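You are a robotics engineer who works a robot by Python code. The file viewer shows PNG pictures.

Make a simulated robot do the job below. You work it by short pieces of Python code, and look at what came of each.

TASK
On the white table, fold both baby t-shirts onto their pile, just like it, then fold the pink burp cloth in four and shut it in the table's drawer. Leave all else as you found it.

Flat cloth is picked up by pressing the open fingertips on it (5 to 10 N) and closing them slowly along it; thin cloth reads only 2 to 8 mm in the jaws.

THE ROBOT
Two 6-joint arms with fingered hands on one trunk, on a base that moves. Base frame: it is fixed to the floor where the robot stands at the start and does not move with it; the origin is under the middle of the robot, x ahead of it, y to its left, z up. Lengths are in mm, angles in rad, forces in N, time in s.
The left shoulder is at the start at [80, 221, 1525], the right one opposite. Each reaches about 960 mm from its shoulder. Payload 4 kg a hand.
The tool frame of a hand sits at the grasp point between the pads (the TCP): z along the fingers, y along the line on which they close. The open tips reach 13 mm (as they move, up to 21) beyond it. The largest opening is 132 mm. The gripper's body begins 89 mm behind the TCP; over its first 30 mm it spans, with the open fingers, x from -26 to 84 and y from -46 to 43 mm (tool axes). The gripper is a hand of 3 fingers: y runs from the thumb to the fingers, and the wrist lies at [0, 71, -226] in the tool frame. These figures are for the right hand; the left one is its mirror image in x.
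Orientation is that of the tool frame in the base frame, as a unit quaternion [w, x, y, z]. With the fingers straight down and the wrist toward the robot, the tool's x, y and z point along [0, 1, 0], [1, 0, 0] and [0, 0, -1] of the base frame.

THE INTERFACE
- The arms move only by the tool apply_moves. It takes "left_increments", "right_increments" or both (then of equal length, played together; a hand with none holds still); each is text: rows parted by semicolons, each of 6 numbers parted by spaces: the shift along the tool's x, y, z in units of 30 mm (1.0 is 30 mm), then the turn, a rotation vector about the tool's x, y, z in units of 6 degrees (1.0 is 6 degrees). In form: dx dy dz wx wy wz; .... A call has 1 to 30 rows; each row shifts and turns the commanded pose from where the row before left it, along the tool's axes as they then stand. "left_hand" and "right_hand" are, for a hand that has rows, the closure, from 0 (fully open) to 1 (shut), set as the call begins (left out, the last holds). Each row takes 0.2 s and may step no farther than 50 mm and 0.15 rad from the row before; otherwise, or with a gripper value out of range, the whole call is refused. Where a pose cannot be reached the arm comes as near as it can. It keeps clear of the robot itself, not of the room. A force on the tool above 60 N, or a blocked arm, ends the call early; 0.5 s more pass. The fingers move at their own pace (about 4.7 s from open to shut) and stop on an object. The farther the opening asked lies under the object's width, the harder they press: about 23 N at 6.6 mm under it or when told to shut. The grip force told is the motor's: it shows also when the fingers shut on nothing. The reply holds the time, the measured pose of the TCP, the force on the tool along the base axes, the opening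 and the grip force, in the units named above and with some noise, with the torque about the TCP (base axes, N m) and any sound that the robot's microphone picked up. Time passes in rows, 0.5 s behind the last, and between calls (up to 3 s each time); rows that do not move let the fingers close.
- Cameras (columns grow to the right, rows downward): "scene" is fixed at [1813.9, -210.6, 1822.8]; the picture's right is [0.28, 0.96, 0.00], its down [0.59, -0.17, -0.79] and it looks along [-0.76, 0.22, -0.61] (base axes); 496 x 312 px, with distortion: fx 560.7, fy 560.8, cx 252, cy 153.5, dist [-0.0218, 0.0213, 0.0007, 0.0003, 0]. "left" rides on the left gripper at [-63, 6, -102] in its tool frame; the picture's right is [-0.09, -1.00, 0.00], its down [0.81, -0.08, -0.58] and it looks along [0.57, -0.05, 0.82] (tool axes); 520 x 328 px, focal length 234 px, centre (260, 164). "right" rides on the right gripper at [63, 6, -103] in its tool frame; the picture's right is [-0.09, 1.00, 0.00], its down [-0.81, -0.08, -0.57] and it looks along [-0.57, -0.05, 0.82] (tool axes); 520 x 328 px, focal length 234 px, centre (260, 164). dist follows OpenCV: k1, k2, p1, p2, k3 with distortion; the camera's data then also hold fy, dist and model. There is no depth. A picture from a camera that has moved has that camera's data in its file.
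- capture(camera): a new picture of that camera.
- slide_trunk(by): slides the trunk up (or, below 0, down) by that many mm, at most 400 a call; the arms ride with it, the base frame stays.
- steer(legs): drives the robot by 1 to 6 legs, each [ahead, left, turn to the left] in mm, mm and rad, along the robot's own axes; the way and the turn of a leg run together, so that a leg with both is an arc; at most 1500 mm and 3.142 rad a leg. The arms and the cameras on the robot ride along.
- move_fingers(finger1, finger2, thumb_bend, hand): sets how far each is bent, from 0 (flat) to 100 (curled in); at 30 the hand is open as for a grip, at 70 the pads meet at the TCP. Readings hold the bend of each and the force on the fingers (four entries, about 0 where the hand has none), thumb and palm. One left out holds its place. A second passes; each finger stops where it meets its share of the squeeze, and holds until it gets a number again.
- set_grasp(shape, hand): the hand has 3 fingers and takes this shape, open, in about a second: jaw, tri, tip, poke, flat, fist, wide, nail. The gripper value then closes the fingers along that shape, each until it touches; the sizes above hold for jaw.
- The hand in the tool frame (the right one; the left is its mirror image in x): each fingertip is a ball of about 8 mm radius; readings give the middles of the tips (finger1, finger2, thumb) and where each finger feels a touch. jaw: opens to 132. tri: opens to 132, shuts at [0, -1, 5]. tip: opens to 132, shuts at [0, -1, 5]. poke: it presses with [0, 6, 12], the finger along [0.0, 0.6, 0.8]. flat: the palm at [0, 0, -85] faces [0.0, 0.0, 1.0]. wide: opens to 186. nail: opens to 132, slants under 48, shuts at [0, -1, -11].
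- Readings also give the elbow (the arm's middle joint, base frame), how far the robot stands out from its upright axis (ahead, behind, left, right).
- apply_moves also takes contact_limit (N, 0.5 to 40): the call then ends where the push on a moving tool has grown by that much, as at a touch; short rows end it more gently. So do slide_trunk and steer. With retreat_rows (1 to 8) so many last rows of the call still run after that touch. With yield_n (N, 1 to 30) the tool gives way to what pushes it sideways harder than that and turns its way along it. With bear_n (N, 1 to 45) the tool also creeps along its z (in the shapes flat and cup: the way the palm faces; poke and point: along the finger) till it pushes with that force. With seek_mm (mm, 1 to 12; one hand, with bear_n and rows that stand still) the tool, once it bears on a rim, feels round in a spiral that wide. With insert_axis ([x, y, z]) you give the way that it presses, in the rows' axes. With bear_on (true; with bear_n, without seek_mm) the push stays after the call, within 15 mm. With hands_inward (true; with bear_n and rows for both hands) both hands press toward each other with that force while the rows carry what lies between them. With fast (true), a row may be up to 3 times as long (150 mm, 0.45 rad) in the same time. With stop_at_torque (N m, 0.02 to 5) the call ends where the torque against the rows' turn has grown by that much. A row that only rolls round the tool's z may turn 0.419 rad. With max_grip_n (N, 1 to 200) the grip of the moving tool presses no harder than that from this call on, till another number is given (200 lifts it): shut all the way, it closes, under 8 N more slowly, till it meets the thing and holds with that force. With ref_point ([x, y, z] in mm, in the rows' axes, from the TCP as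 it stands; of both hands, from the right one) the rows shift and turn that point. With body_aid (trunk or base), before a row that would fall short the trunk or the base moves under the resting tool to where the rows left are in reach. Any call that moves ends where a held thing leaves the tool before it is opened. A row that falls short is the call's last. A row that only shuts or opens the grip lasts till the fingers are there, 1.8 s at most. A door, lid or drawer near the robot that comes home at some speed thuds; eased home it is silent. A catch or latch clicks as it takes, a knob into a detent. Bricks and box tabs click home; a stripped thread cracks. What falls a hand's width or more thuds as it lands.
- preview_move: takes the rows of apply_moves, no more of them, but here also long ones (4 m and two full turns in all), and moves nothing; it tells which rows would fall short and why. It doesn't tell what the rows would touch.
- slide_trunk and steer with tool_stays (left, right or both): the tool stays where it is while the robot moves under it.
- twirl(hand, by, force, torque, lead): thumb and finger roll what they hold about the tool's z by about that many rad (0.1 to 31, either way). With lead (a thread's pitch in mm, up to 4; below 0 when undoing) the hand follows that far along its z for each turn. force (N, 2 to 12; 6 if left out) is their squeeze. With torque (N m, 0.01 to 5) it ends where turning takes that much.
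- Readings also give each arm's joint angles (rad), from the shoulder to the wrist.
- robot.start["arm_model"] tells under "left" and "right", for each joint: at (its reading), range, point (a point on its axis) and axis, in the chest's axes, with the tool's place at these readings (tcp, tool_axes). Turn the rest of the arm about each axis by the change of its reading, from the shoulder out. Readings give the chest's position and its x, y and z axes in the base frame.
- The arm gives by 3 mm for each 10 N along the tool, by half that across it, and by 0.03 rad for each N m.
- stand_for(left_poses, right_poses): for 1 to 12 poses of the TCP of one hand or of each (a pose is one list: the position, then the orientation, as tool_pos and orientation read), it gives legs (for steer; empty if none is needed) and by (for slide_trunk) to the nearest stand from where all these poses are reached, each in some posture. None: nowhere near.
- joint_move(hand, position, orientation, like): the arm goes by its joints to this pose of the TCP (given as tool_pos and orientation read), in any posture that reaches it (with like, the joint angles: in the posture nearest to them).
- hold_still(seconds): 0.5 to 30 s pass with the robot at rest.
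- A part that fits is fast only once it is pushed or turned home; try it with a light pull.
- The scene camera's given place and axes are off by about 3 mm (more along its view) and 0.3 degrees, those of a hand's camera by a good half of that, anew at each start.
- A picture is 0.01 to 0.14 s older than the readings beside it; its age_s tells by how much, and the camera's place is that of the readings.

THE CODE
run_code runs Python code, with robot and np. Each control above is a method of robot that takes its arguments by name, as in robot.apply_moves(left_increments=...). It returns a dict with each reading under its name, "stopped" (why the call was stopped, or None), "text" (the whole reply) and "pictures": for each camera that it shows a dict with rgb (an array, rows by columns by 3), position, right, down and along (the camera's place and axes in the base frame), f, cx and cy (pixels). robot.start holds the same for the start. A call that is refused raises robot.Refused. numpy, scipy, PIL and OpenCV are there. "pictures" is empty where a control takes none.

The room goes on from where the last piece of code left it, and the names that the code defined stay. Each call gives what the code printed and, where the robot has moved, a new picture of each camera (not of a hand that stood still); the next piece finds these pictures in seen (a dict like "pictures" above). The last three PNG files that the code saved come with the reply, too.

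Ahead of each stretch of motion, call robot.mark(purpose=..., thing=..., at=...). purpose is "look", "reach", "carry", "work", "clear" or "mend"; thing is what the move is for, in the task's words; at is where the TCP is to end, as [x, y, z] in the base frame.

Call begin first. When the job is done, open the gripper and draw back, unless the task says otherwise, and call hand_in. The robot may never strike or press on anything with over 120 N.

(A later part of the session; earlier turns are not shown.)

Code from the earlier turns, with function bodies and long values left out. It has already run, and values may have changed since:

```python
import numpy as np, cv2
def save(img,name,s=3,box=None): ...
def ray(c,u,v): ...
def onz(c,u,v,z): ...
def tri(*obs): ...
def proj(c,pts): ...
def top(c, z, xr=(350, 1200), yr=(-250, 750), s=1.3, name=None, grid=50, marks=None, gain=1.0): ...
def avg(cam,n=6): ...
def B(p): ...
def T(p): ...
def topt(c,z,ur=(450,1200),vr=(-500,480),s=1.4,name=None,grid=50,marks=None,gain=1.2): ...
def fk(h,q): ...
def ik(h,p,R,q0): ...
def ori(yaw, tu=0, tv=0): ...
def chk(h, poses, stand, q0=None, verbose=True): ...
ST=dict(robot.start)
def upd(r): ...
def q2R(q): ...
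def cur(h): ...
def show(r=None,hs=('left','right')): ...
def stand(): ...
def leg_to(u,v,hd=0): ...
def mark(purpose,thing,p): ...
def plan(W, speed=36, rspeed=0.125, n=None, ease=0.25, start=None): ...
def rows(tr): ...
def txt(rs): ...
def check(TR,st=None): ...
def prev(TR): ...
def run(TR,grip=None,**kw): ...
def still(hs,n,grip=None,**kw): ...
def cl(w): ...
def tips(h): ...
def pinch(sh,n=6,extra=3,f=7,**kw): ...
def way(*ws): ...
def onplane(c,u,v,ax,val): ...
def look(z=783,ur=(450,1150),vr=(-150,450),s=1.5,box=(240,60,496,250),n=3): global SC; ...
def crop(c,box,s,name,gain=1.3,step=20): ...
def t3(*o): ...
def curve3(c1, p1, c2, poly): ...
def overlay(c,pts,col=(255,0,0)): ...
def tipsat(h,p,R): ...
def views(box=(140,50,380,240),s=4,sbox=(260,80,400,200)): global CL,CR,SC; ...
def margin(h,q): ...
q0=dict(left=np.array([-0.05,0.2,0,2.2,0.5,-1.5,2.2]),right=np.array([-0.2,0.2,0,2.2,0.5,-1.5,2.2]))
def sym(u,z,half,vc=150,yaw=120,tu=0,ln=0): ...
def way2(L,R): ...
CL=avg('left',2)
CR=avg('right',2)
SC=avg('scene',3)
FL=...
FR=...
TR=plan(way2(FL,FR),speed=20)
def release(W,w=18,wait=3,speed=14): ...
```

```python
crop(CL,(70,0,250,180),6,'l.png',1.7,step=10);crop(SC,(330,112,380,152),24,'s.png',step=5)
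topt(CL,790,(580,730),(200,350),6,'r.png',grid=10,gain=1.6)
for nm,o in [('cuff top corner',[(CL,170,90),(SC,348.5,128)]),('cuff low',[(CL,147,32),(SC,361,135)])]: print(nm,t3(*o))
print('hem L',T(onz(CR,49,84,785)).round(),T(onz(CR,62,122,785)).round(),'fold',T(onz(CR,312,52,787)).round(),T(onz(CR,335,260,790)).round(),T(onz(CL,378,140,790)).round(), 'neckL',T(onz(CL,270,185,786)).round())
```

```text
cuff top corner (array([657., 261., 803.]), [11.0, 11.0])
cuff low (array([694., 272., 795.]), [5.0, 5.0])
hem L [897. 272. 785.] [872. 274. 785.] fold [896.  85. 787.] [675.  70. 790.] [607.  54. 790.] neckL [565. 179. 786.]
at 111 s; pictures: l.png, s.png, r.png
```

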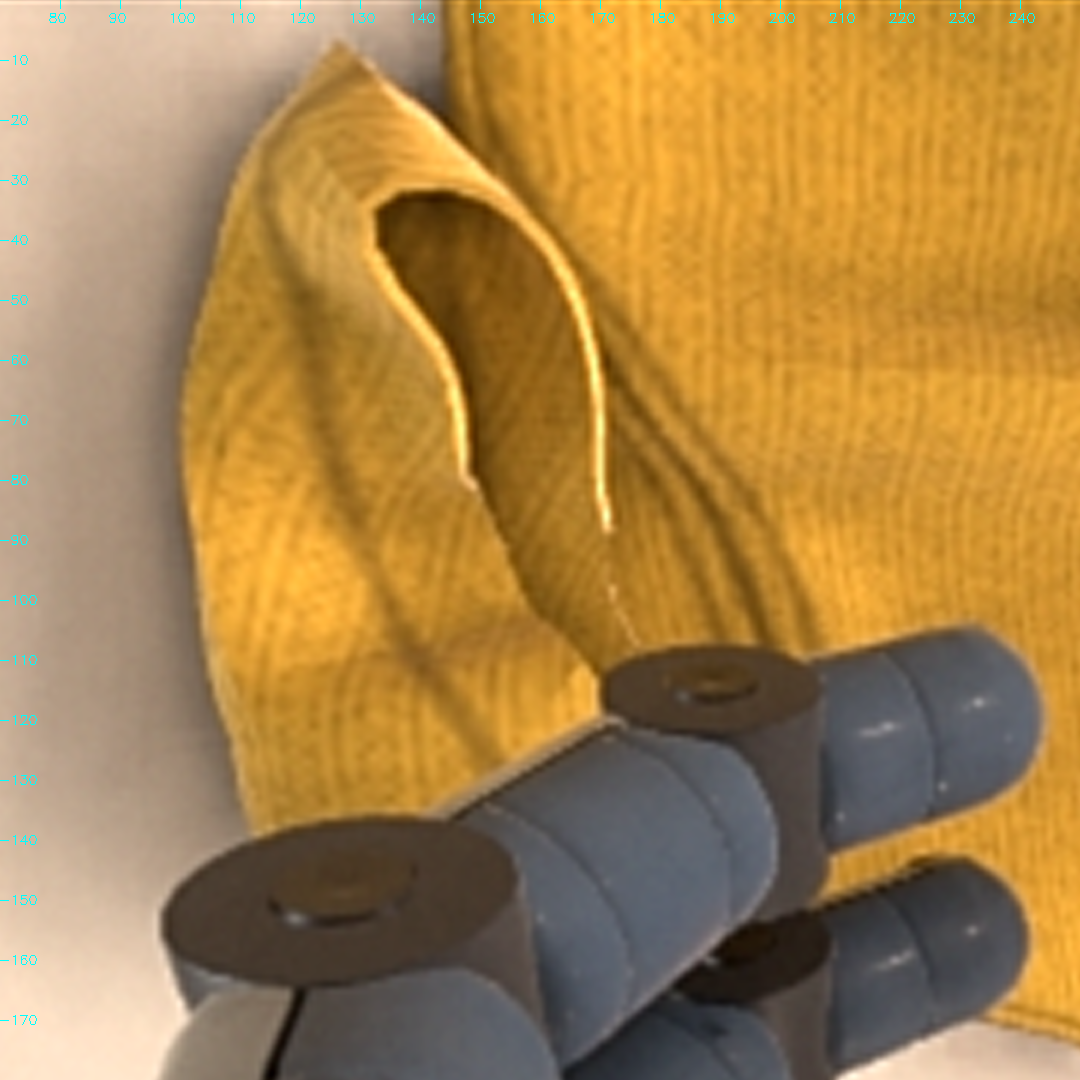

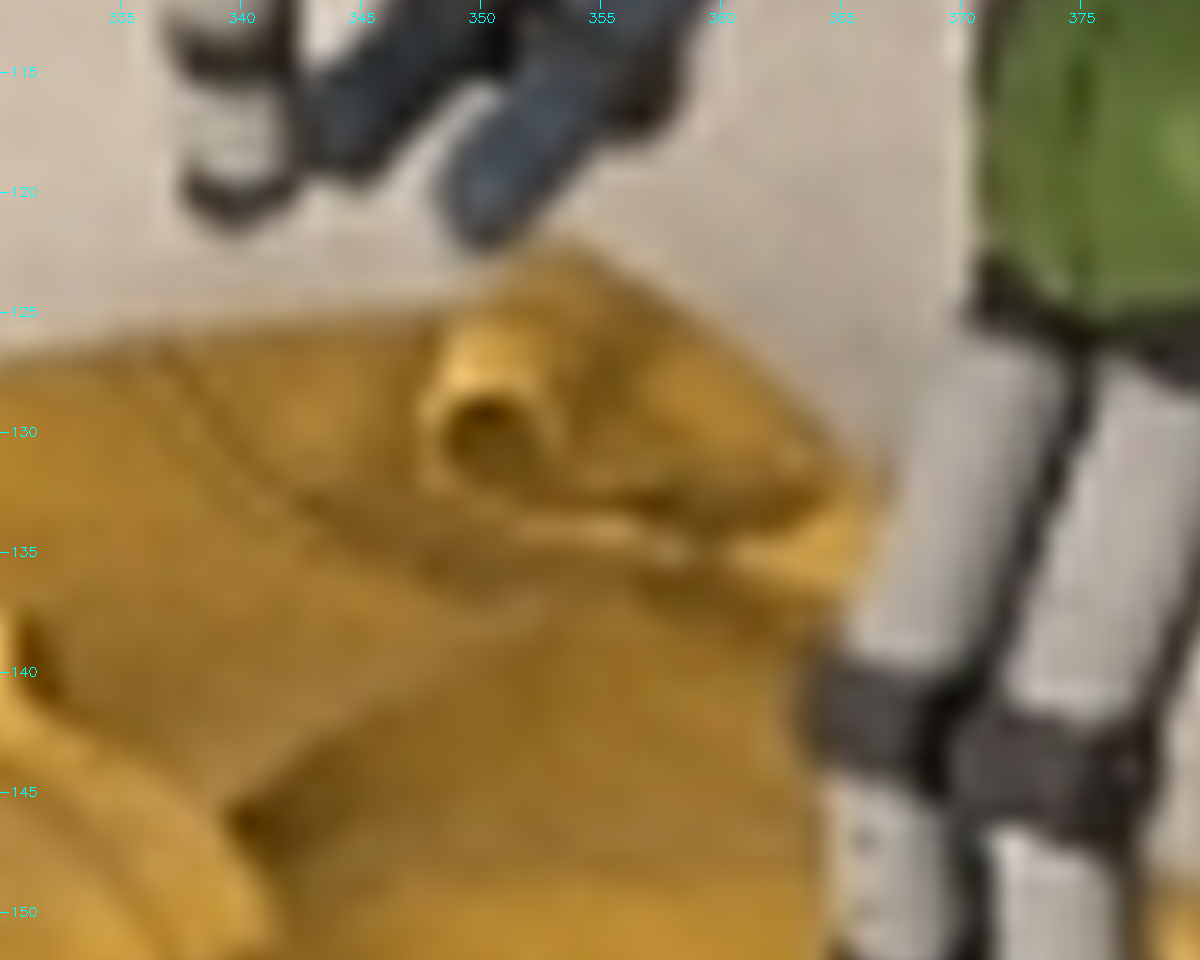

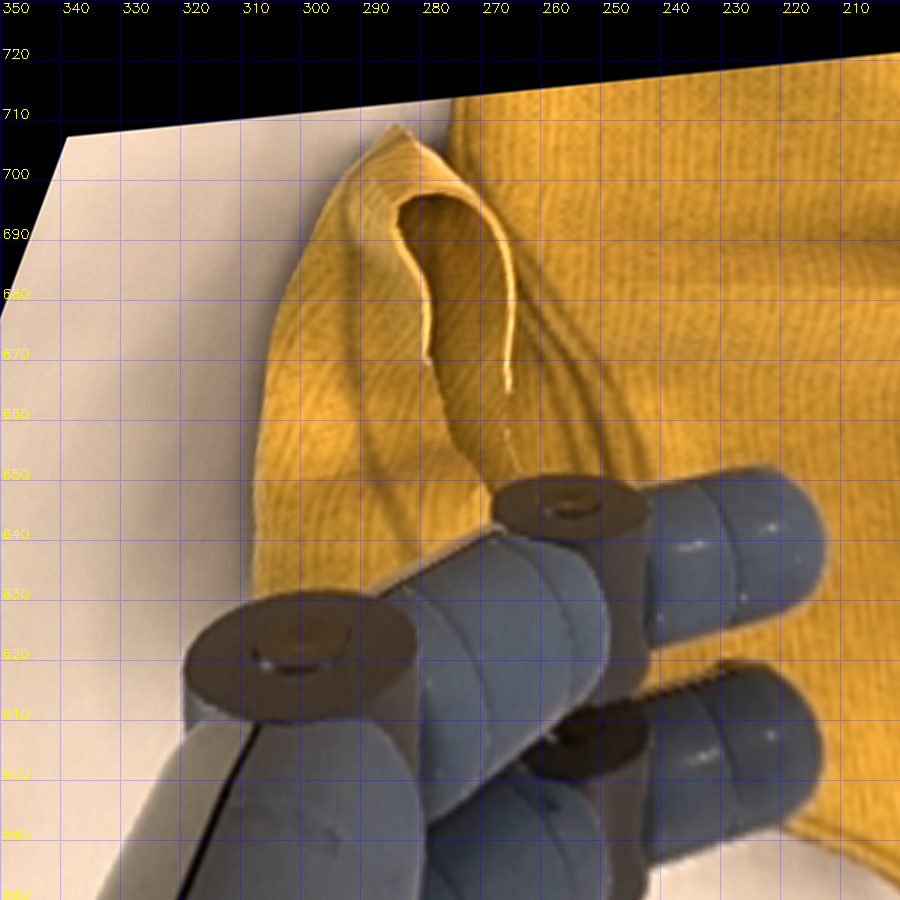

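```python
mark('reach','yellow baby t-shirt, left sleeve and hem corner',(660,283,800))
TR=plan({'left':[((700,300,885),ori(90,4,-12)),((800,300,880),ori(90,2,-5)),((868,265,850),ori(90)),((871,263,828),ori(90))],
         'right':[((790,130,880),ori(-90,8,-5)),((690,175,880),ori(-90,2,0)),((662,262,855),ori(-90)),((660,283,832),ori(-90))]},speed=30)
ok=check(TR);pv=robot.preview_move(**{h+'_increments':txt(rows(tr)) for h,tr in TR.items()})['text'];print(pv)
if ok and 'every row is in reach' in pv:
    r=run(TR,{'left':cl(24),'right':cl(44)})
    CL=avg('left',2);CR=avg('right',2);SC=avg('scene',3)
    topt(CR,792,(580,730),(200,350),6,'r.png',marks=tips('right'),grid=10)
    topt(CL,785,(780,930),(180,330),6,'l.png',marks=tips('left'),grid=10,gain=1.6);
```

```text
left n 14 maxerr 0.0 at 12 qmin [-0.02 -0.08  0.92  0.7  -1.85  1.56] qmax [ 0.19  0.61  1.86  1.07 -1.53  1.68] dq 0.14 step 30 0.05
right n 14 maxerr 0.0 at 0 qmin [-0.69  0.19  1.15  0.25 -1.53  1.93] qmax [-0.36  0.54  1.7   0.59 -1.28  2.23] dq 0.09 step 33 0.08
every row is in reach
left fingertips at the last pose, as now bent (base frame): [[710.0, 596.0, 823.0], [687.0, 587.0, 823.0], [712.0, 559.0, 824.0]]
right fingertips at the last pose, as now bent (base frame): [[520.0, 502.0, 827.0], [497.0, 493.0, 827.0], [495.0, 530.0, 828.0]]
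t 114.8 stopped: None []
left [872.1 262.  827.2] yaw 90 z [-0.  0. -1.] F [ 0.1 -0.8 -0.2] w 25.5 g 0.0 ff [0.0, 0.1, 0.0, 0.0, 0.0, 0.0] q [-0.02  0.62  0.91  0.7  -1.53  1.56]
right [659.8 282.2 833.1] yaw -90 z [-0. -0. -1.] F [-0.2 -0.2  0. ] w 43.8 g 0.0 ff [0.0, 0.1, 0.0, 0.0, 0.0, 0.0] q [-0.68  0.29  1.45  0.55 -1.3   2.22]
at 115 s; pictures: scene, right, left, r.png, l.png
```

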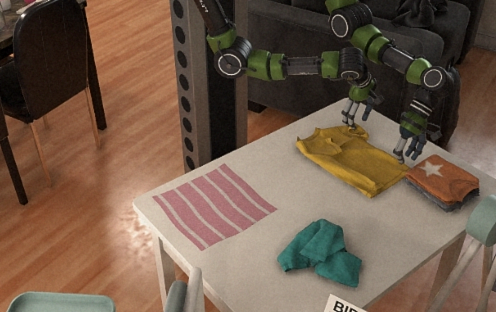

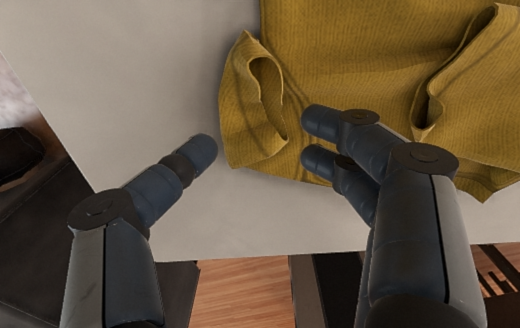

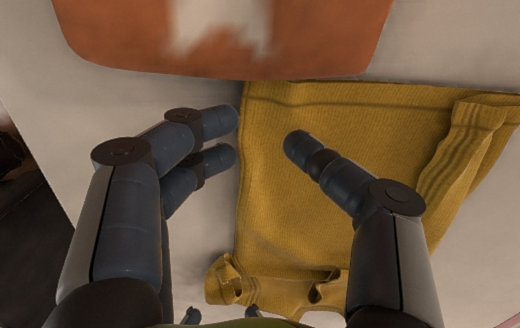

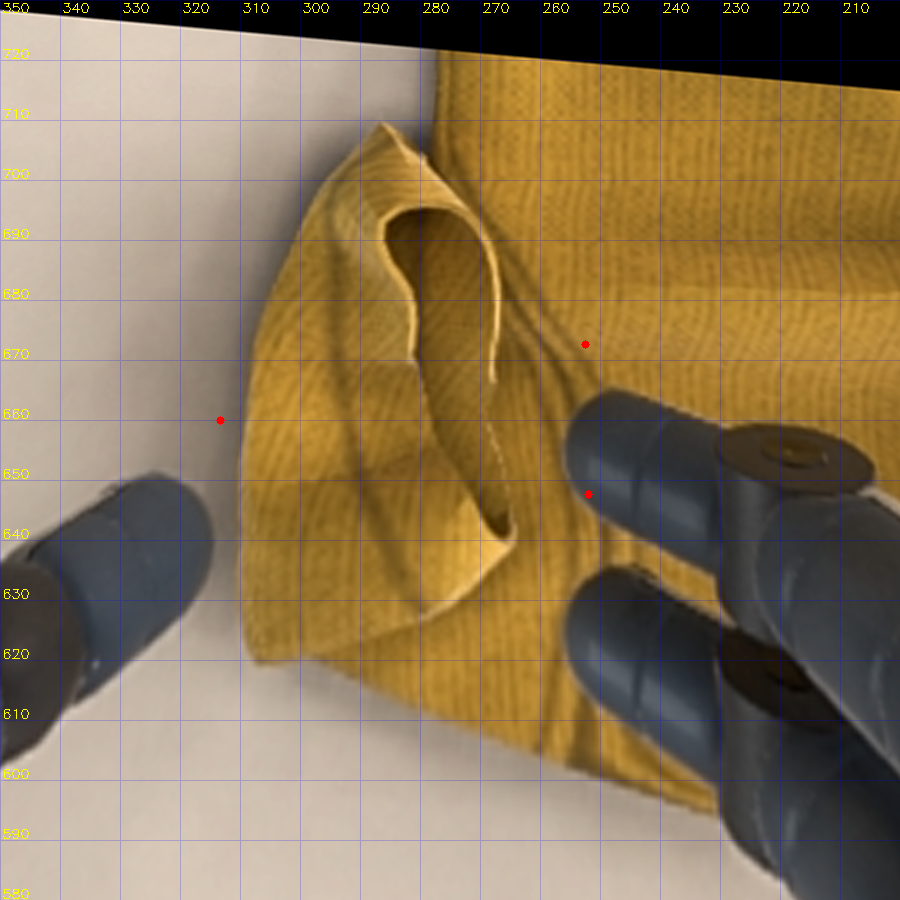

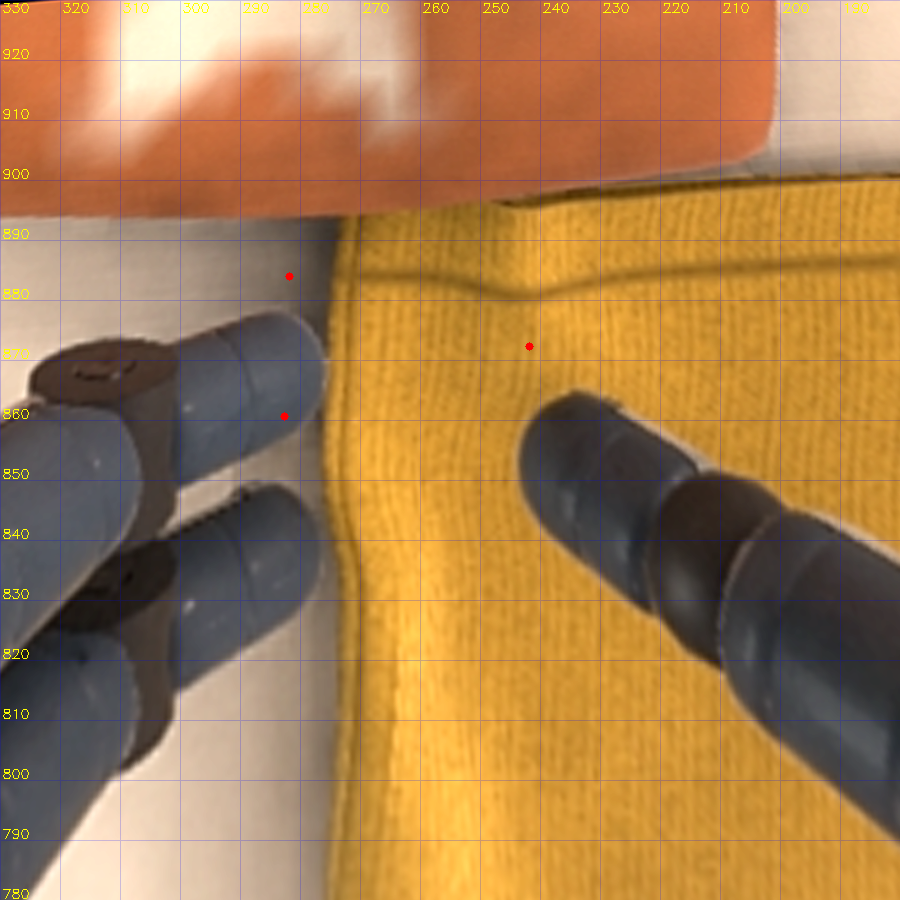

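```python
TR=plan({'left':[((871,263,802),ori(90)),((871,263,793.5),ori(90))],'right':[((657,286,806),ori(-90)),((657,286,799),ori(-90))]},n=5,ease=0.45)
r=run(TR)
TR={}
for h,d in {'left':(0,-11,0),'right':(0,-4,0)}.items():
    p,R=cur(h);TR[h]=[(p+np.array(d)*min(1,i/5),R) for i in range(10)]
r=run(TR,1.0)
print(ST['left_fingertips'],ST['right_fingertips'])
views(sbox=(250,90,420,215))
```

```text
t 117.1 stopped: None []
left [870.9 262.4 795.6] yaw 90 z [ 0.   -0.01 -1.  ] F [-1.5 -1.3  5.3] w 24.8 g 0.0 ff [0.0, 0.0, 0.1, 0.0, 0.1, 0.0] q [-0.02  0.64  0.77  0.71 -1.44  1.48]
right [656.9 285.9 798.4] yaw -90 z [-0.    0.01 -1.  ] F [0.1 0.2 0.4] w 43.8 g 0.0 ff [0.0, 0.0, 0.1, 0.0, 0.1, 0.1] q [-0.69  0.28  1.35  0.56 -1.2   2.17]
t 119.6 stopped: None []
left [871.5 250.8 796. ] yaw 90 z [ 0. -0. -1.] F [-0.1 -1.2  5.6] w 0.0 g 23.4 ff [0.4, 0.0, 0.0, 0.0, 0.0, 0.0] q [-0.04  0.65  0.77  0.71 -1.42  1.5 ]
right [657.6 282.  798.3] yaw -90 z [-0.    0.01 -1.  ] F [0.1 0.6 1. ] w 0.0 g 22.9 ff [0.0, 0.0, 0.0, 0.0, 0.0, 0.1] q [-0.68  0.28  1.36  0.57 -1.2   2.16]
[[-12.2, 6.1, 6.5], [12.2, 4.7, 6.6], [0.4, -7.7, 4.2]] [[12.5, 5.0, 7.2], [-12.7, 4.9, 5.5], [-0.6, -7.5, 5.3]]
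at 120 s; pictures: scene, right, left, l.png, r.png, s.png
```

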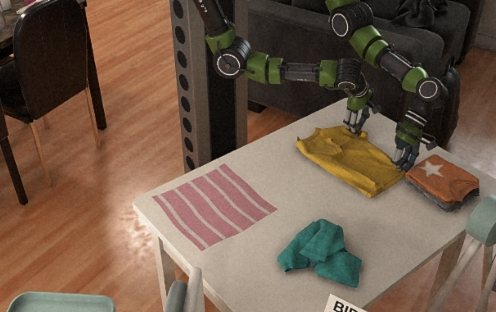

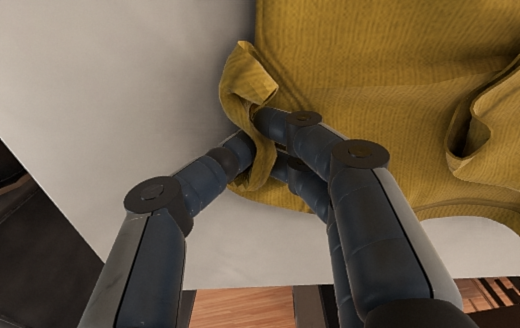

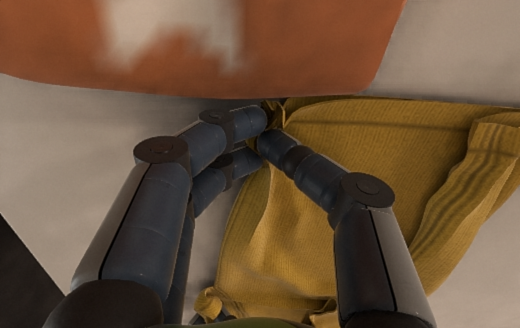

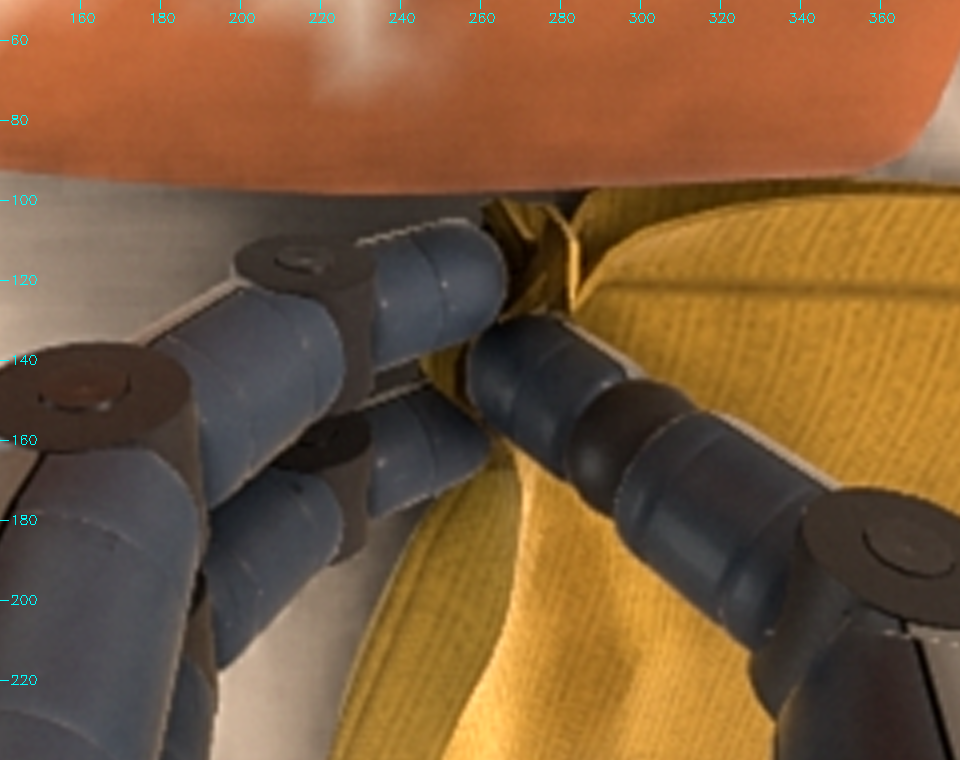

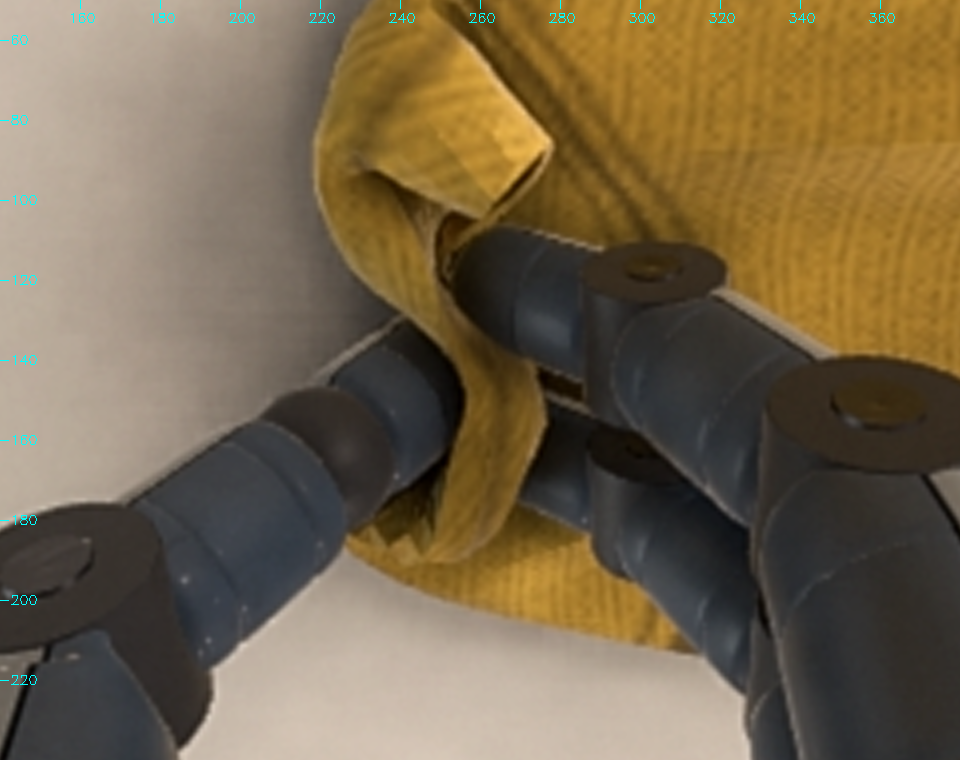

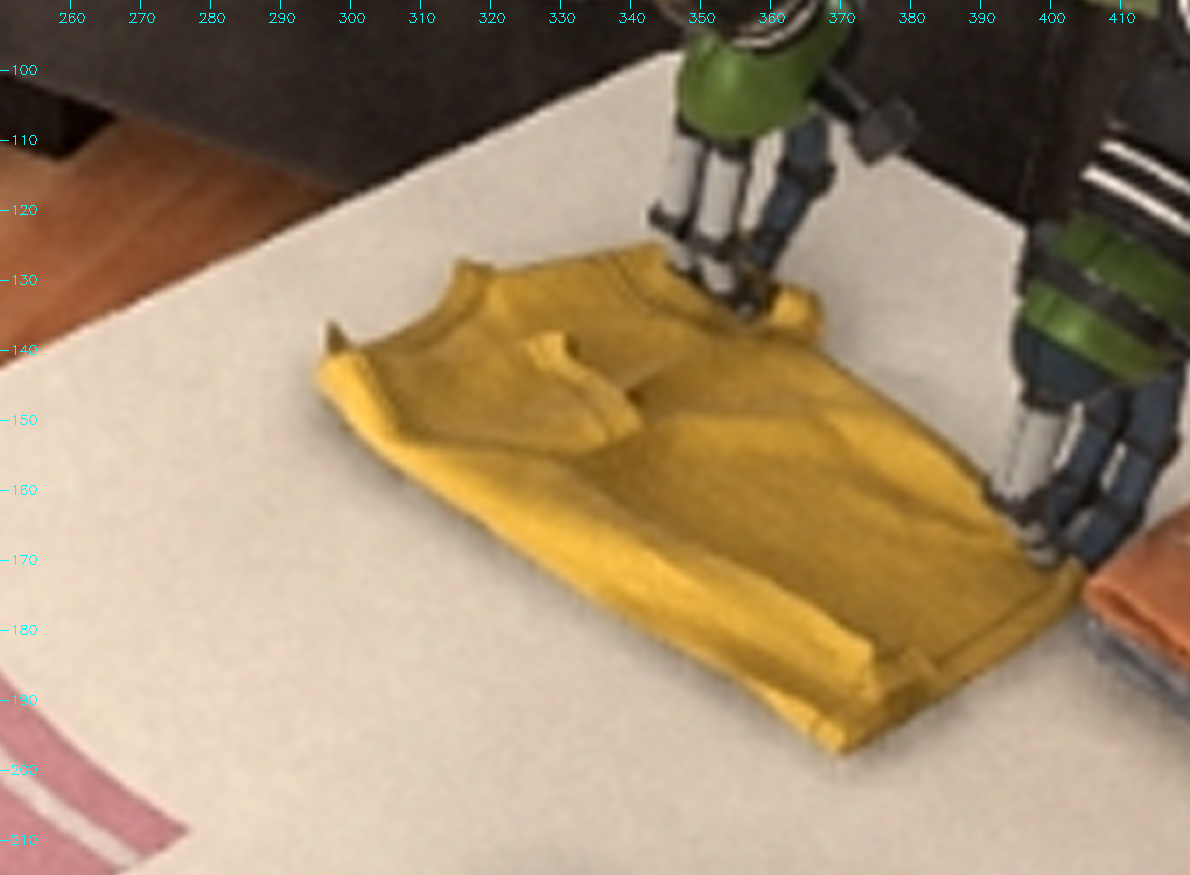

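```python
mark('work','yellow baby t-shirt: fold the left side in',(652,132,814))
FR=[((655,272,842),ori(-90,3,8)),((652,222,874),ori(-90,6,22)),((651,165,848),ori(-90,6,36)),((650,134,816),ori(-90,6,42))]
FL=[((870,245,815),ori(90,4,6)),((870,224,829),ori(90,10,18)),((870,203,820),ori(90,16,30)),((870,193,809),ori(90,18,35))]
TR=plan(way2(FL,FR),speed=20)
if check(TR): r=run(TR)
views(box=(60,0,500,300),s=3,sbox=(250,90,420,215))
topt(CR,790,(560,740),(100,300),5,'r.png',grid=10)
topt(CL,787,(640,920),(100,300),4,'l.png',grid=10,gain=1.6);
```

```text
left n 14 maxerr 0.0 at 10 qmin [-0.41  0.49  0.77 -0.02 -1.44  1.49] qmax [-0.04  0.64  1.12  0.71 -1.2   1.88] dq 0.08 step 9 0.07
right n 14 maxerr 0.0 at 9 qmin [-0.69 -0.08  1.35  0.57 -1.43  1.37] qmax [-0.08  0.28  1.78  1.45 -1.2   2.17] dq 0.11 step 21 0.08
t 124.1 stopped: None []
left [869.7 193.8 806.6] yaw 96 z [ 0.29  0.57 -0.77] F [ 1.4  2.7 -1.7] w 0.0 g 22.8 ff [0.0, 0.0, 0.1, 0.1, 0.1, 0.1] q [-0.4   0.53  0.96 -0.03 -1.2   1.88]
right [649.4 133.8 815.9] yaw -87 z [ 0.1   0.66 -0.74] F [-0.6 -3.2  1.7] w 0.0 g 23.4 ff [0.0, 0.0, 0.0, 0.0, 0.1, 0.1] q [-0.08 -0.07  1.52  1.44 -1.43  1.37]
at 125 s; pictures: scene, right, left, s.png, r.png, l.png
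```

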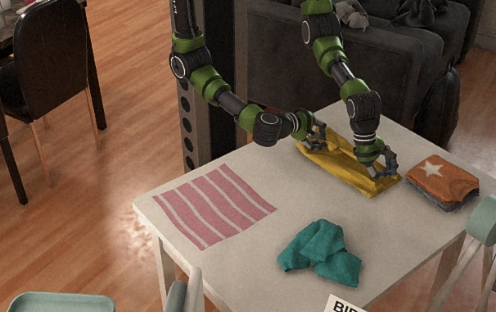

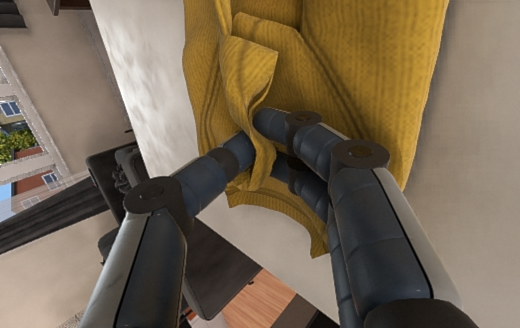

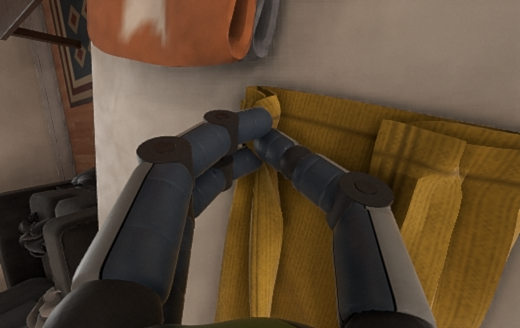

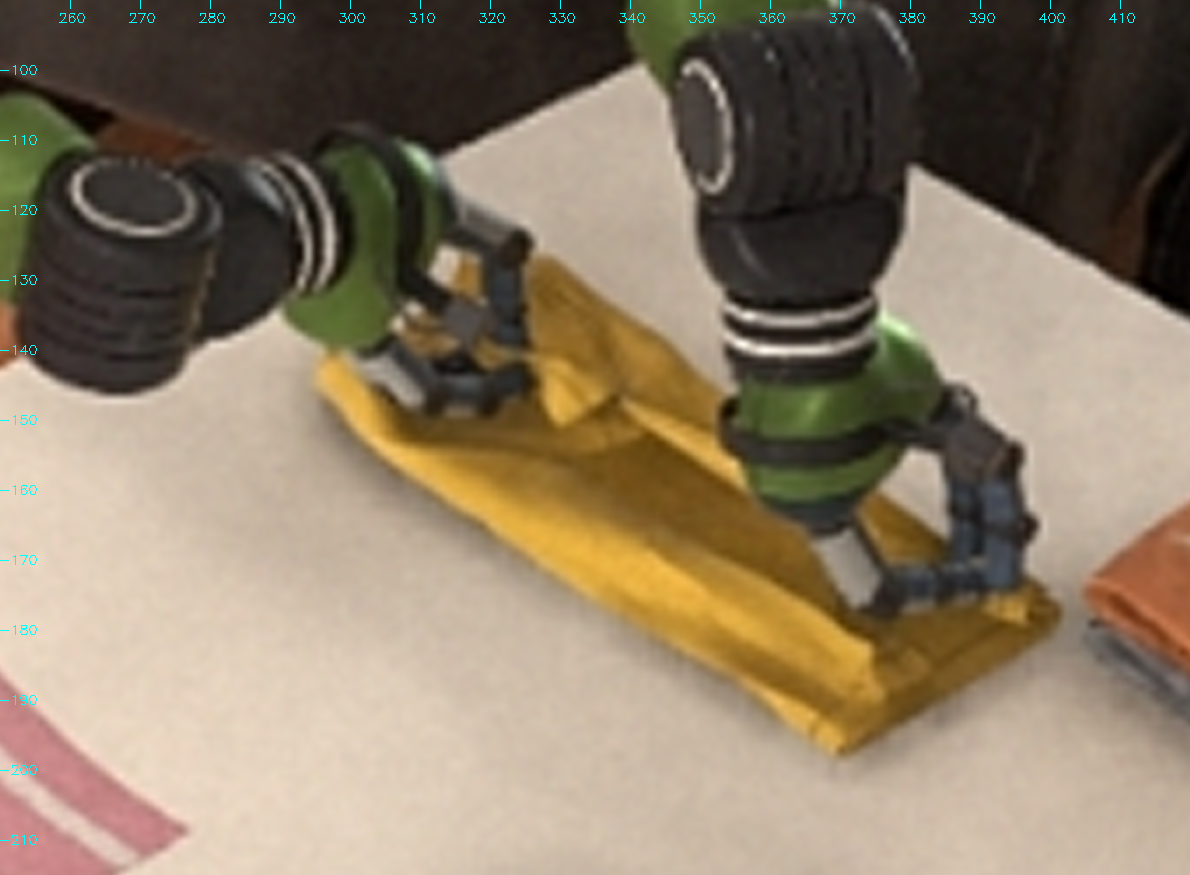

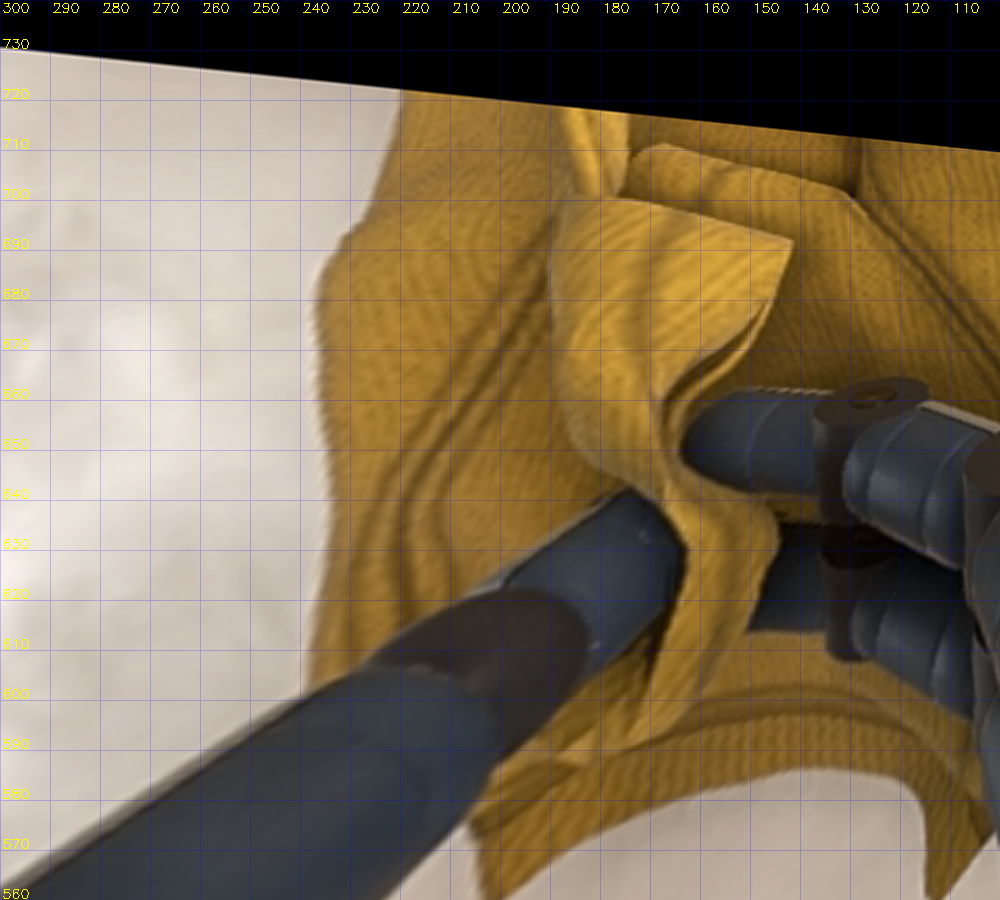

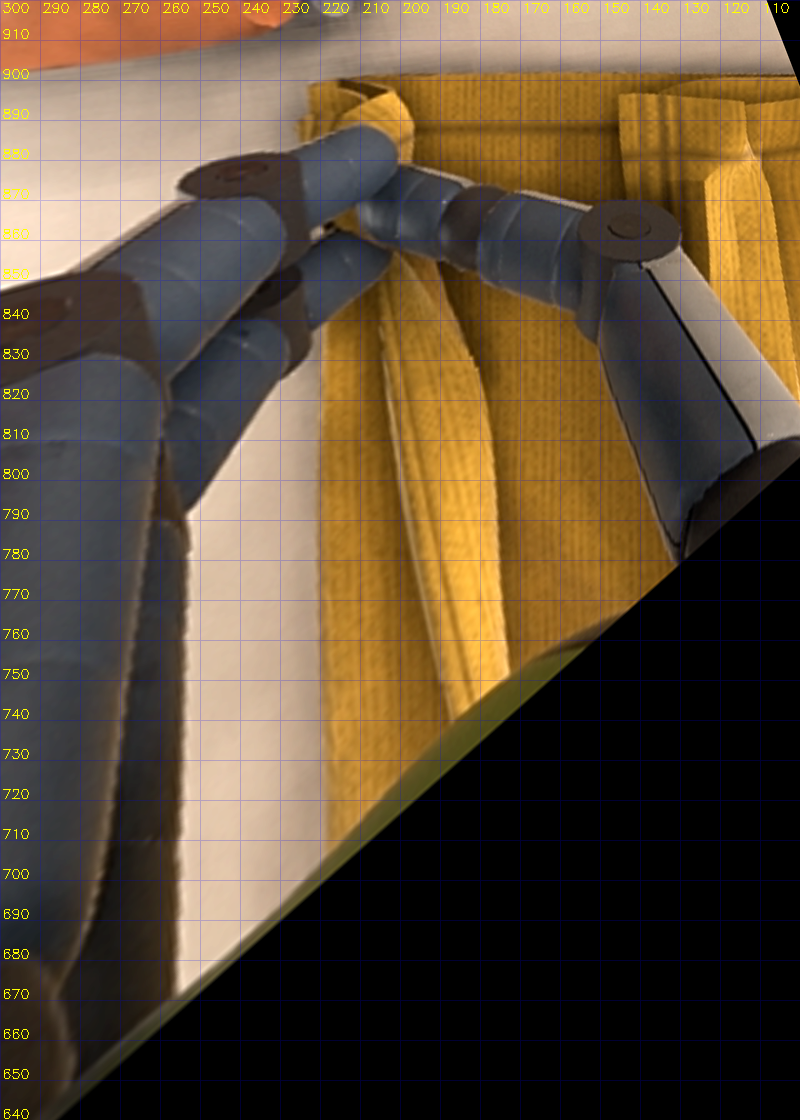

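```python
mark('clear','yellow baby t-shirt',(670,70,870))
r=release({'right':[((650,127,819),ori(-90,6,42)),((650,100,823),ori(-90,6,38)),((672,70,872),ori(-90,4,18))],'left':[((870,186,811),ori(90,18,35)),((870,164,816),ori(90,18,32)),((868,165,872),ori(95,14,18))]})
views(box=(60,0,500,300),s=3,sbox=(280,110,420,215))
topt(SC,792,(520,920),(0,350),2.5,'top.png');
for yw in (135,150):
  for h,sg in(('left',1),('right',-1)):
    chk(h,[((885,148+sg*48,797),ori(sg*yw)),((820,148+sg*48,880),ori(sg*yw,8)),((735,148+sg*48,930),ori(sg*yw,15)),((650,148+sg*48,880),ori(sg*yw,24)),((592,148+sg*48,825),ori(sg*yw,30))],stand(),q0[h])
```

```text
right n 12 maxerr 0.0 at 4 qmin [-0.08 -0.09  1.53  1.   -1.59  1.37] qmax [-0.01 -0.01  1.84  1.45 -1.42  1.78] dq 0.08 step 15 0.08
left n 12 maxerr 0.0 at 4 qmin [-0.44  0.48  0.97 -0.03 -1.36  1.88] qmax [-0.33  0.54  1.26  0.28 -1.19  1.9 ] dq 0.07 step 15 0.06
t 128.7 stopped: None []
right [672.7  70.1 871.9] yaw -89 z [ 0.07  0.31 -0.95] F [-0.7 -1.3  0.1] w 18.2 g 0.0 ff [0.1, 0.0, 0.1, 0.0, 0.0, 0.0] q [-0.08 -0.    1.83  1.   -1.6   1.77]
left [867.7 165.2 872.3] yaw 97 z [ 0.24  0.3  -0.92] F [ 0.9  0.9 -1.6] w 18.5 g 0.1 ff [0.1, 0.1, 0.0, 0.0, 0.1, 0.1] q [-0.34  0.49  1.26  0.28 -1.37  1.89]
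left [885 196 797] [-0.18  0.52  0.97  0.47 -0.95  2.37] err 0.0
left [820 196 880] [-0.21  0.24  1.62  0.37 -1.14  2.51] err 0.0
left [735 196 930] [-0.28 -0.01  2.04  0.29 -1.18  2.58] err 0.0
left [650 196 880] [-0.41 -0.35  2.15  0.18 -0.78  2.59] err 0.0
left [592 196 825] [-0.58 -0.54  2.06 -0.12 -0.41  2.87] err 0.0
right [885 100 797] [-0.26  0.56  0.9   0.43 -0.89  2.45] err 0.0
right [820 100 880] [-0.31  0.27  1.57  0.3  -1.1   2.6 ] err 0.0
right [735 100 930] [-0.41  0.03  2.    0.18 -1.15  2.7 ] err 0.0
right [650 100 880] [-0.58 -0.29  2.1  -0.02 -0.79  2.82] err 0.0
right [592 100 825] [-0.7  -0.46  2.03 -0.21 -0.47  3.  ] err 12.0
left [885 196 797] [-0.21  0.49  1.02  0.27 -0.86  2.72] err 0.0
left [820 196 880] [-0.25  0.22  1.64  0.17 -1.06  2.82] err 0.0
left [735 196 930] [-0.33 -0.03  2.06  0.08 -1.1   2.9 ] err 0.0
left [650 196 880] [-0.45 -0.37  2.15 -0.07 -0.71  3.  ] err 4.9
left [592 196 825] [-0.49 -0.55  2.06 -0.08 -0.35  3.  ] err 22.9
right [885 100 797] [-0.29  0.54  0.95  0.2  -0.81  2.82] err 0.0
right [820 100 880] [-0.35  0.26  1.59  0.09 -1.03  2.93] err 0.0
right [735 100 930] [-0.45  0.02  2.   -0.02 -1.09  3.  ] err 2.8
right [650 100 880] [-0.53 -0.3   2.1  -0.05 -0.74  3.  ] err 23.1
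right [592 100 825] [-0.58 -0.48  2.03 -0.04 -0.39  3.  ] err 41.7
at 129 s; pictures: scene, right, left, r.png, s.png, top.png
```

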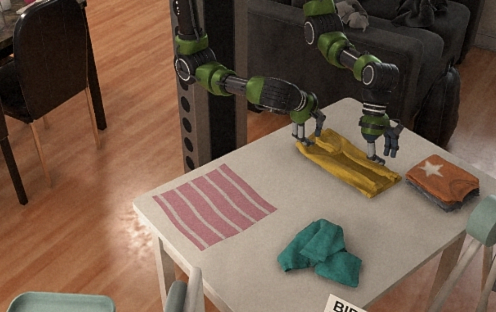

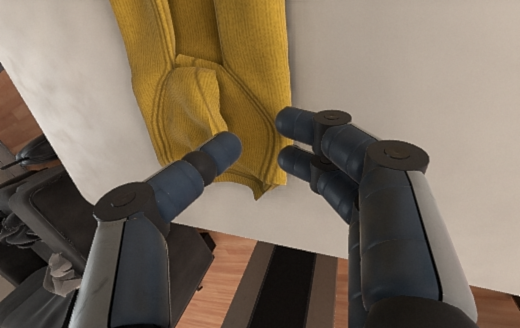

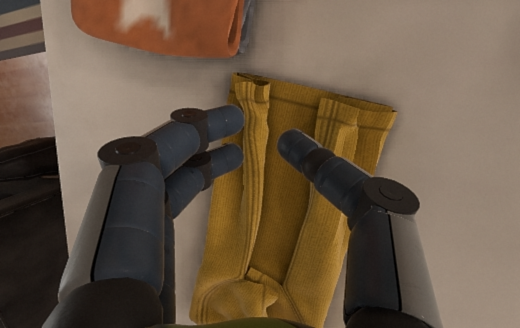

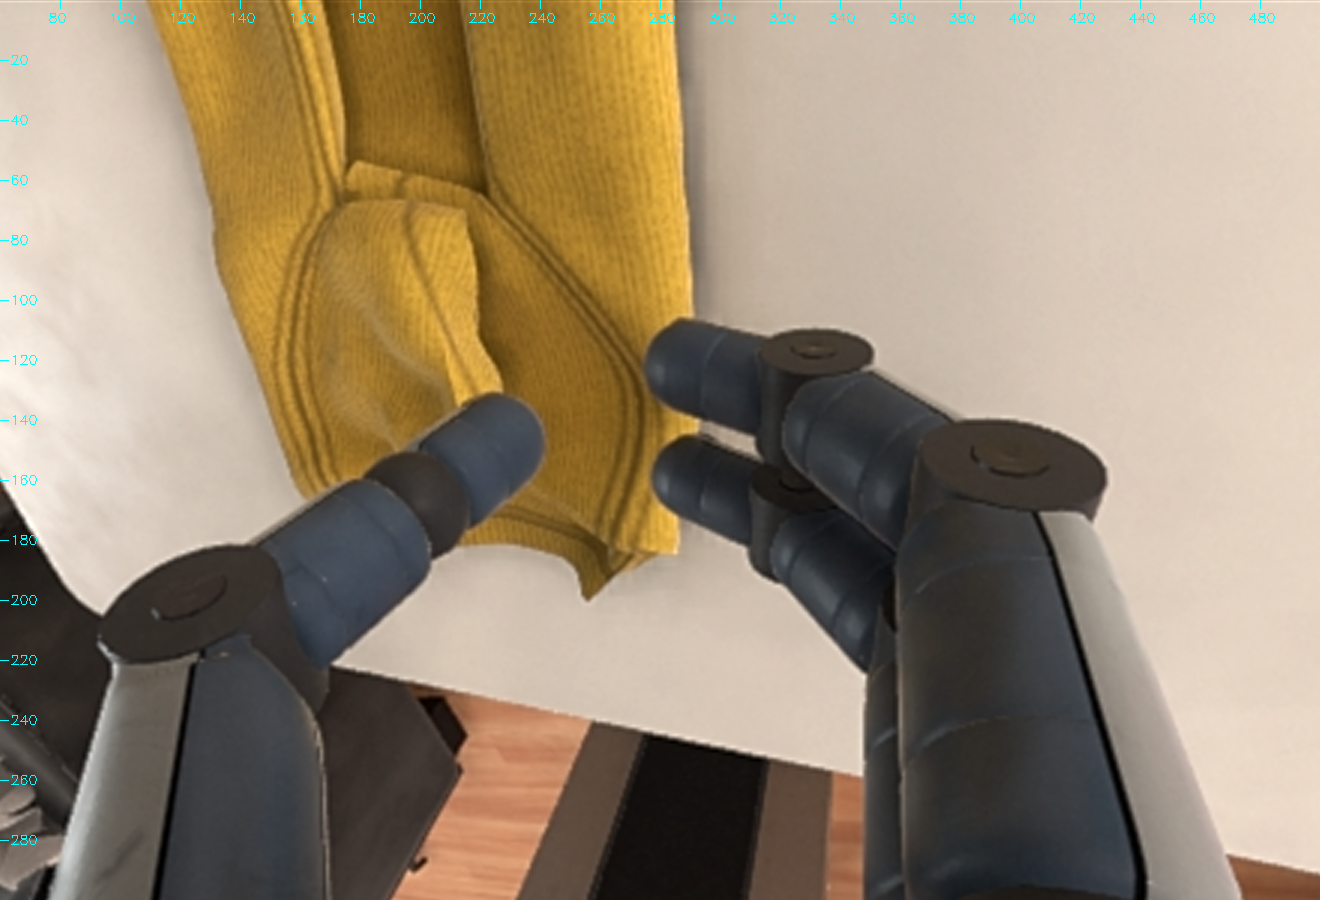

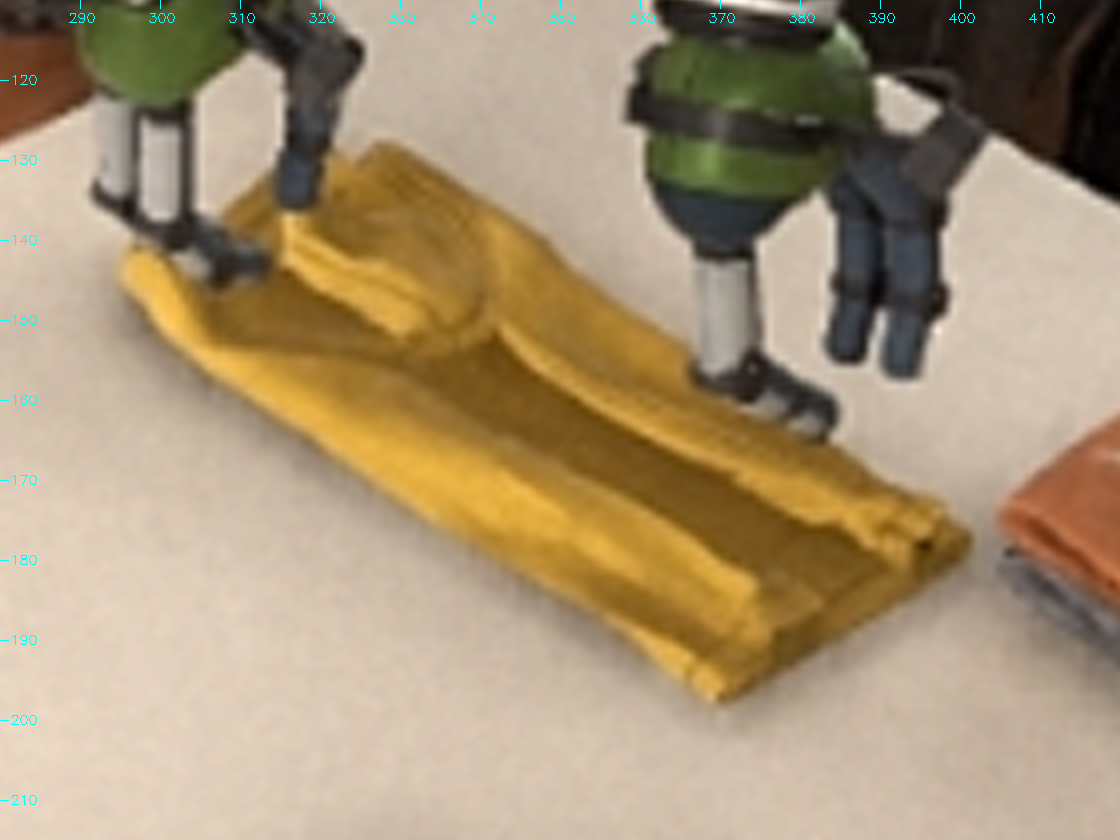

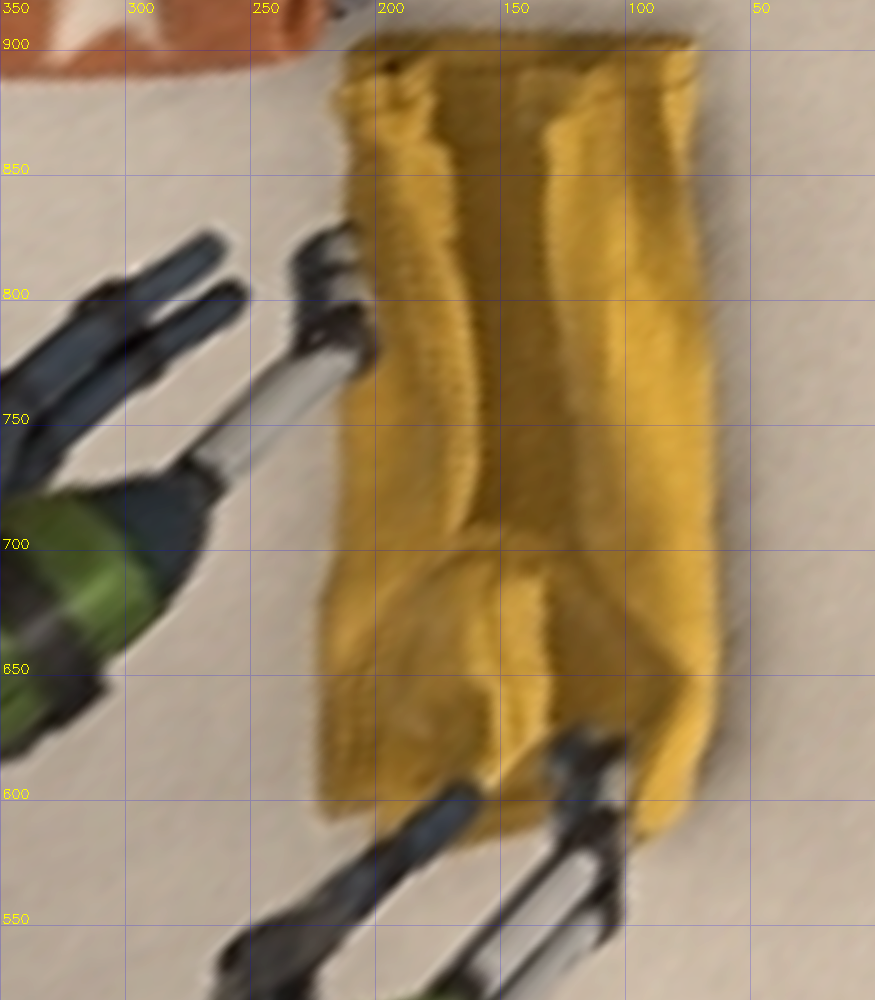

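```python
def go(TR,grip=None,**kw):
    ok=check(TR)
    pv=robot.preview_move(**{h+'_increments':txt(rows(tr)[:30]) for h,tr in TR.items()})['text']
    if not ok or 'every row is in reach' not in pv:
        print('NOT MOVED',pv);return None
    return run(TR,grip,**kw)
mark('reach','yellow baby t-shirt, hem',(884,199,797))
TR=plan({'left':[((878,198,865),ori(125,6,5)),((884,200,832),ori(145))],'right':[((830,88,872),ori(-125,2,5)),((884,104,832),ori(-145))]},speed=30)
r=go(TR,cl(32))
CL=avg('left',2);CR=avg('right',2);SC=avg('scene',3)
topt(CR,788,(800,940),(50,250),5,'r.png',marks=tips('right')+tips('left'),grid=10)
topt(CL,788,(800,940),(50,250),5,'l.png',marks=tips('left')+tips('right'),grid=10,gain=1.6)
FT=plan(way(sym(860,835,48,151,yaw=143,tu=4),sym(805,890,48,150,yaw=139,tu=10),sym(735,925,48,148,yaw=134,tu=18),sym(650,882,48,147,yaw=126,tu=28),sym(592,826,48,147,yaw=118,tu=38)),speed=26)
check(FT);prev(FT)
```

```text
left n 11 maxerr 0.0 at 7 qmin [-0.33  0.45  1.14  0.28 -1.37  1.89] qmax [-0.19  0.48  1.29  0.4  -1.    2.63] dq 0.11 step 11 0.12
right n 11 maxerr 0.0 at 5 qmin [-0.29 -0.01  1.07  0.25 -1.59  1.77] qmax [-0.08  0.53  1.83  1.   -0.94  2.74] dq 0.11 step 29 0.11
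t 131.5 stopped: None []
left [883.4 200.5 831.8] yaw 145 z [-0. -0. -1.] F [ 0.2 -1.   0.3] w 32.2 g 0.0 ff [0.0, 0.0, 0.0, 0.0, 0.0, 0.0] q [-0.19  0.48  1.15  0.31 -1.    2.64]
right [883.5 104.9 831.9] yaw -145 z [ 0. -0. -1.] F [-0.6  0.5  0.2] w 31.8 g 0.0 ff [0.1, 0.0, 0.0, 0.0, 0.0, 0.0] q [-0.29  0.53  1.08  0.25 -0.94  2.74]
left n 17 maxerr 0.0 at 0 qmin [-0.55 -0.57  1.15  0.29 -1.14  2.15] qmax [-0.19  0.48  2.15  0.33 -0.35  2.64] dq 0.13 step 28 0.07
right n 17 maxerr 0.0 at 5 qmin [-0.76 -0.49  1.07 -0.2  -1.1   2.57] qmax [-0.29  0.52  2.11  0.25 -0.38  2.74] dq 0.13 step 28 0.07
every row is in reach
left fingertips at the last pose, as now bent (base frame): [[465.0, 432.0, 822.0], [454.0, 416.0, 808.0], [492.0, 391.0, 830.0]]
right fingertips at the last pose, as now bent (base frame): [[522.0, 294.0, 823.0], [502.0, 299.0, 810.0], [512.0, 343.0, 831.0]]
at 132 s; pictures: scene, right, left, r.png, l.png
```

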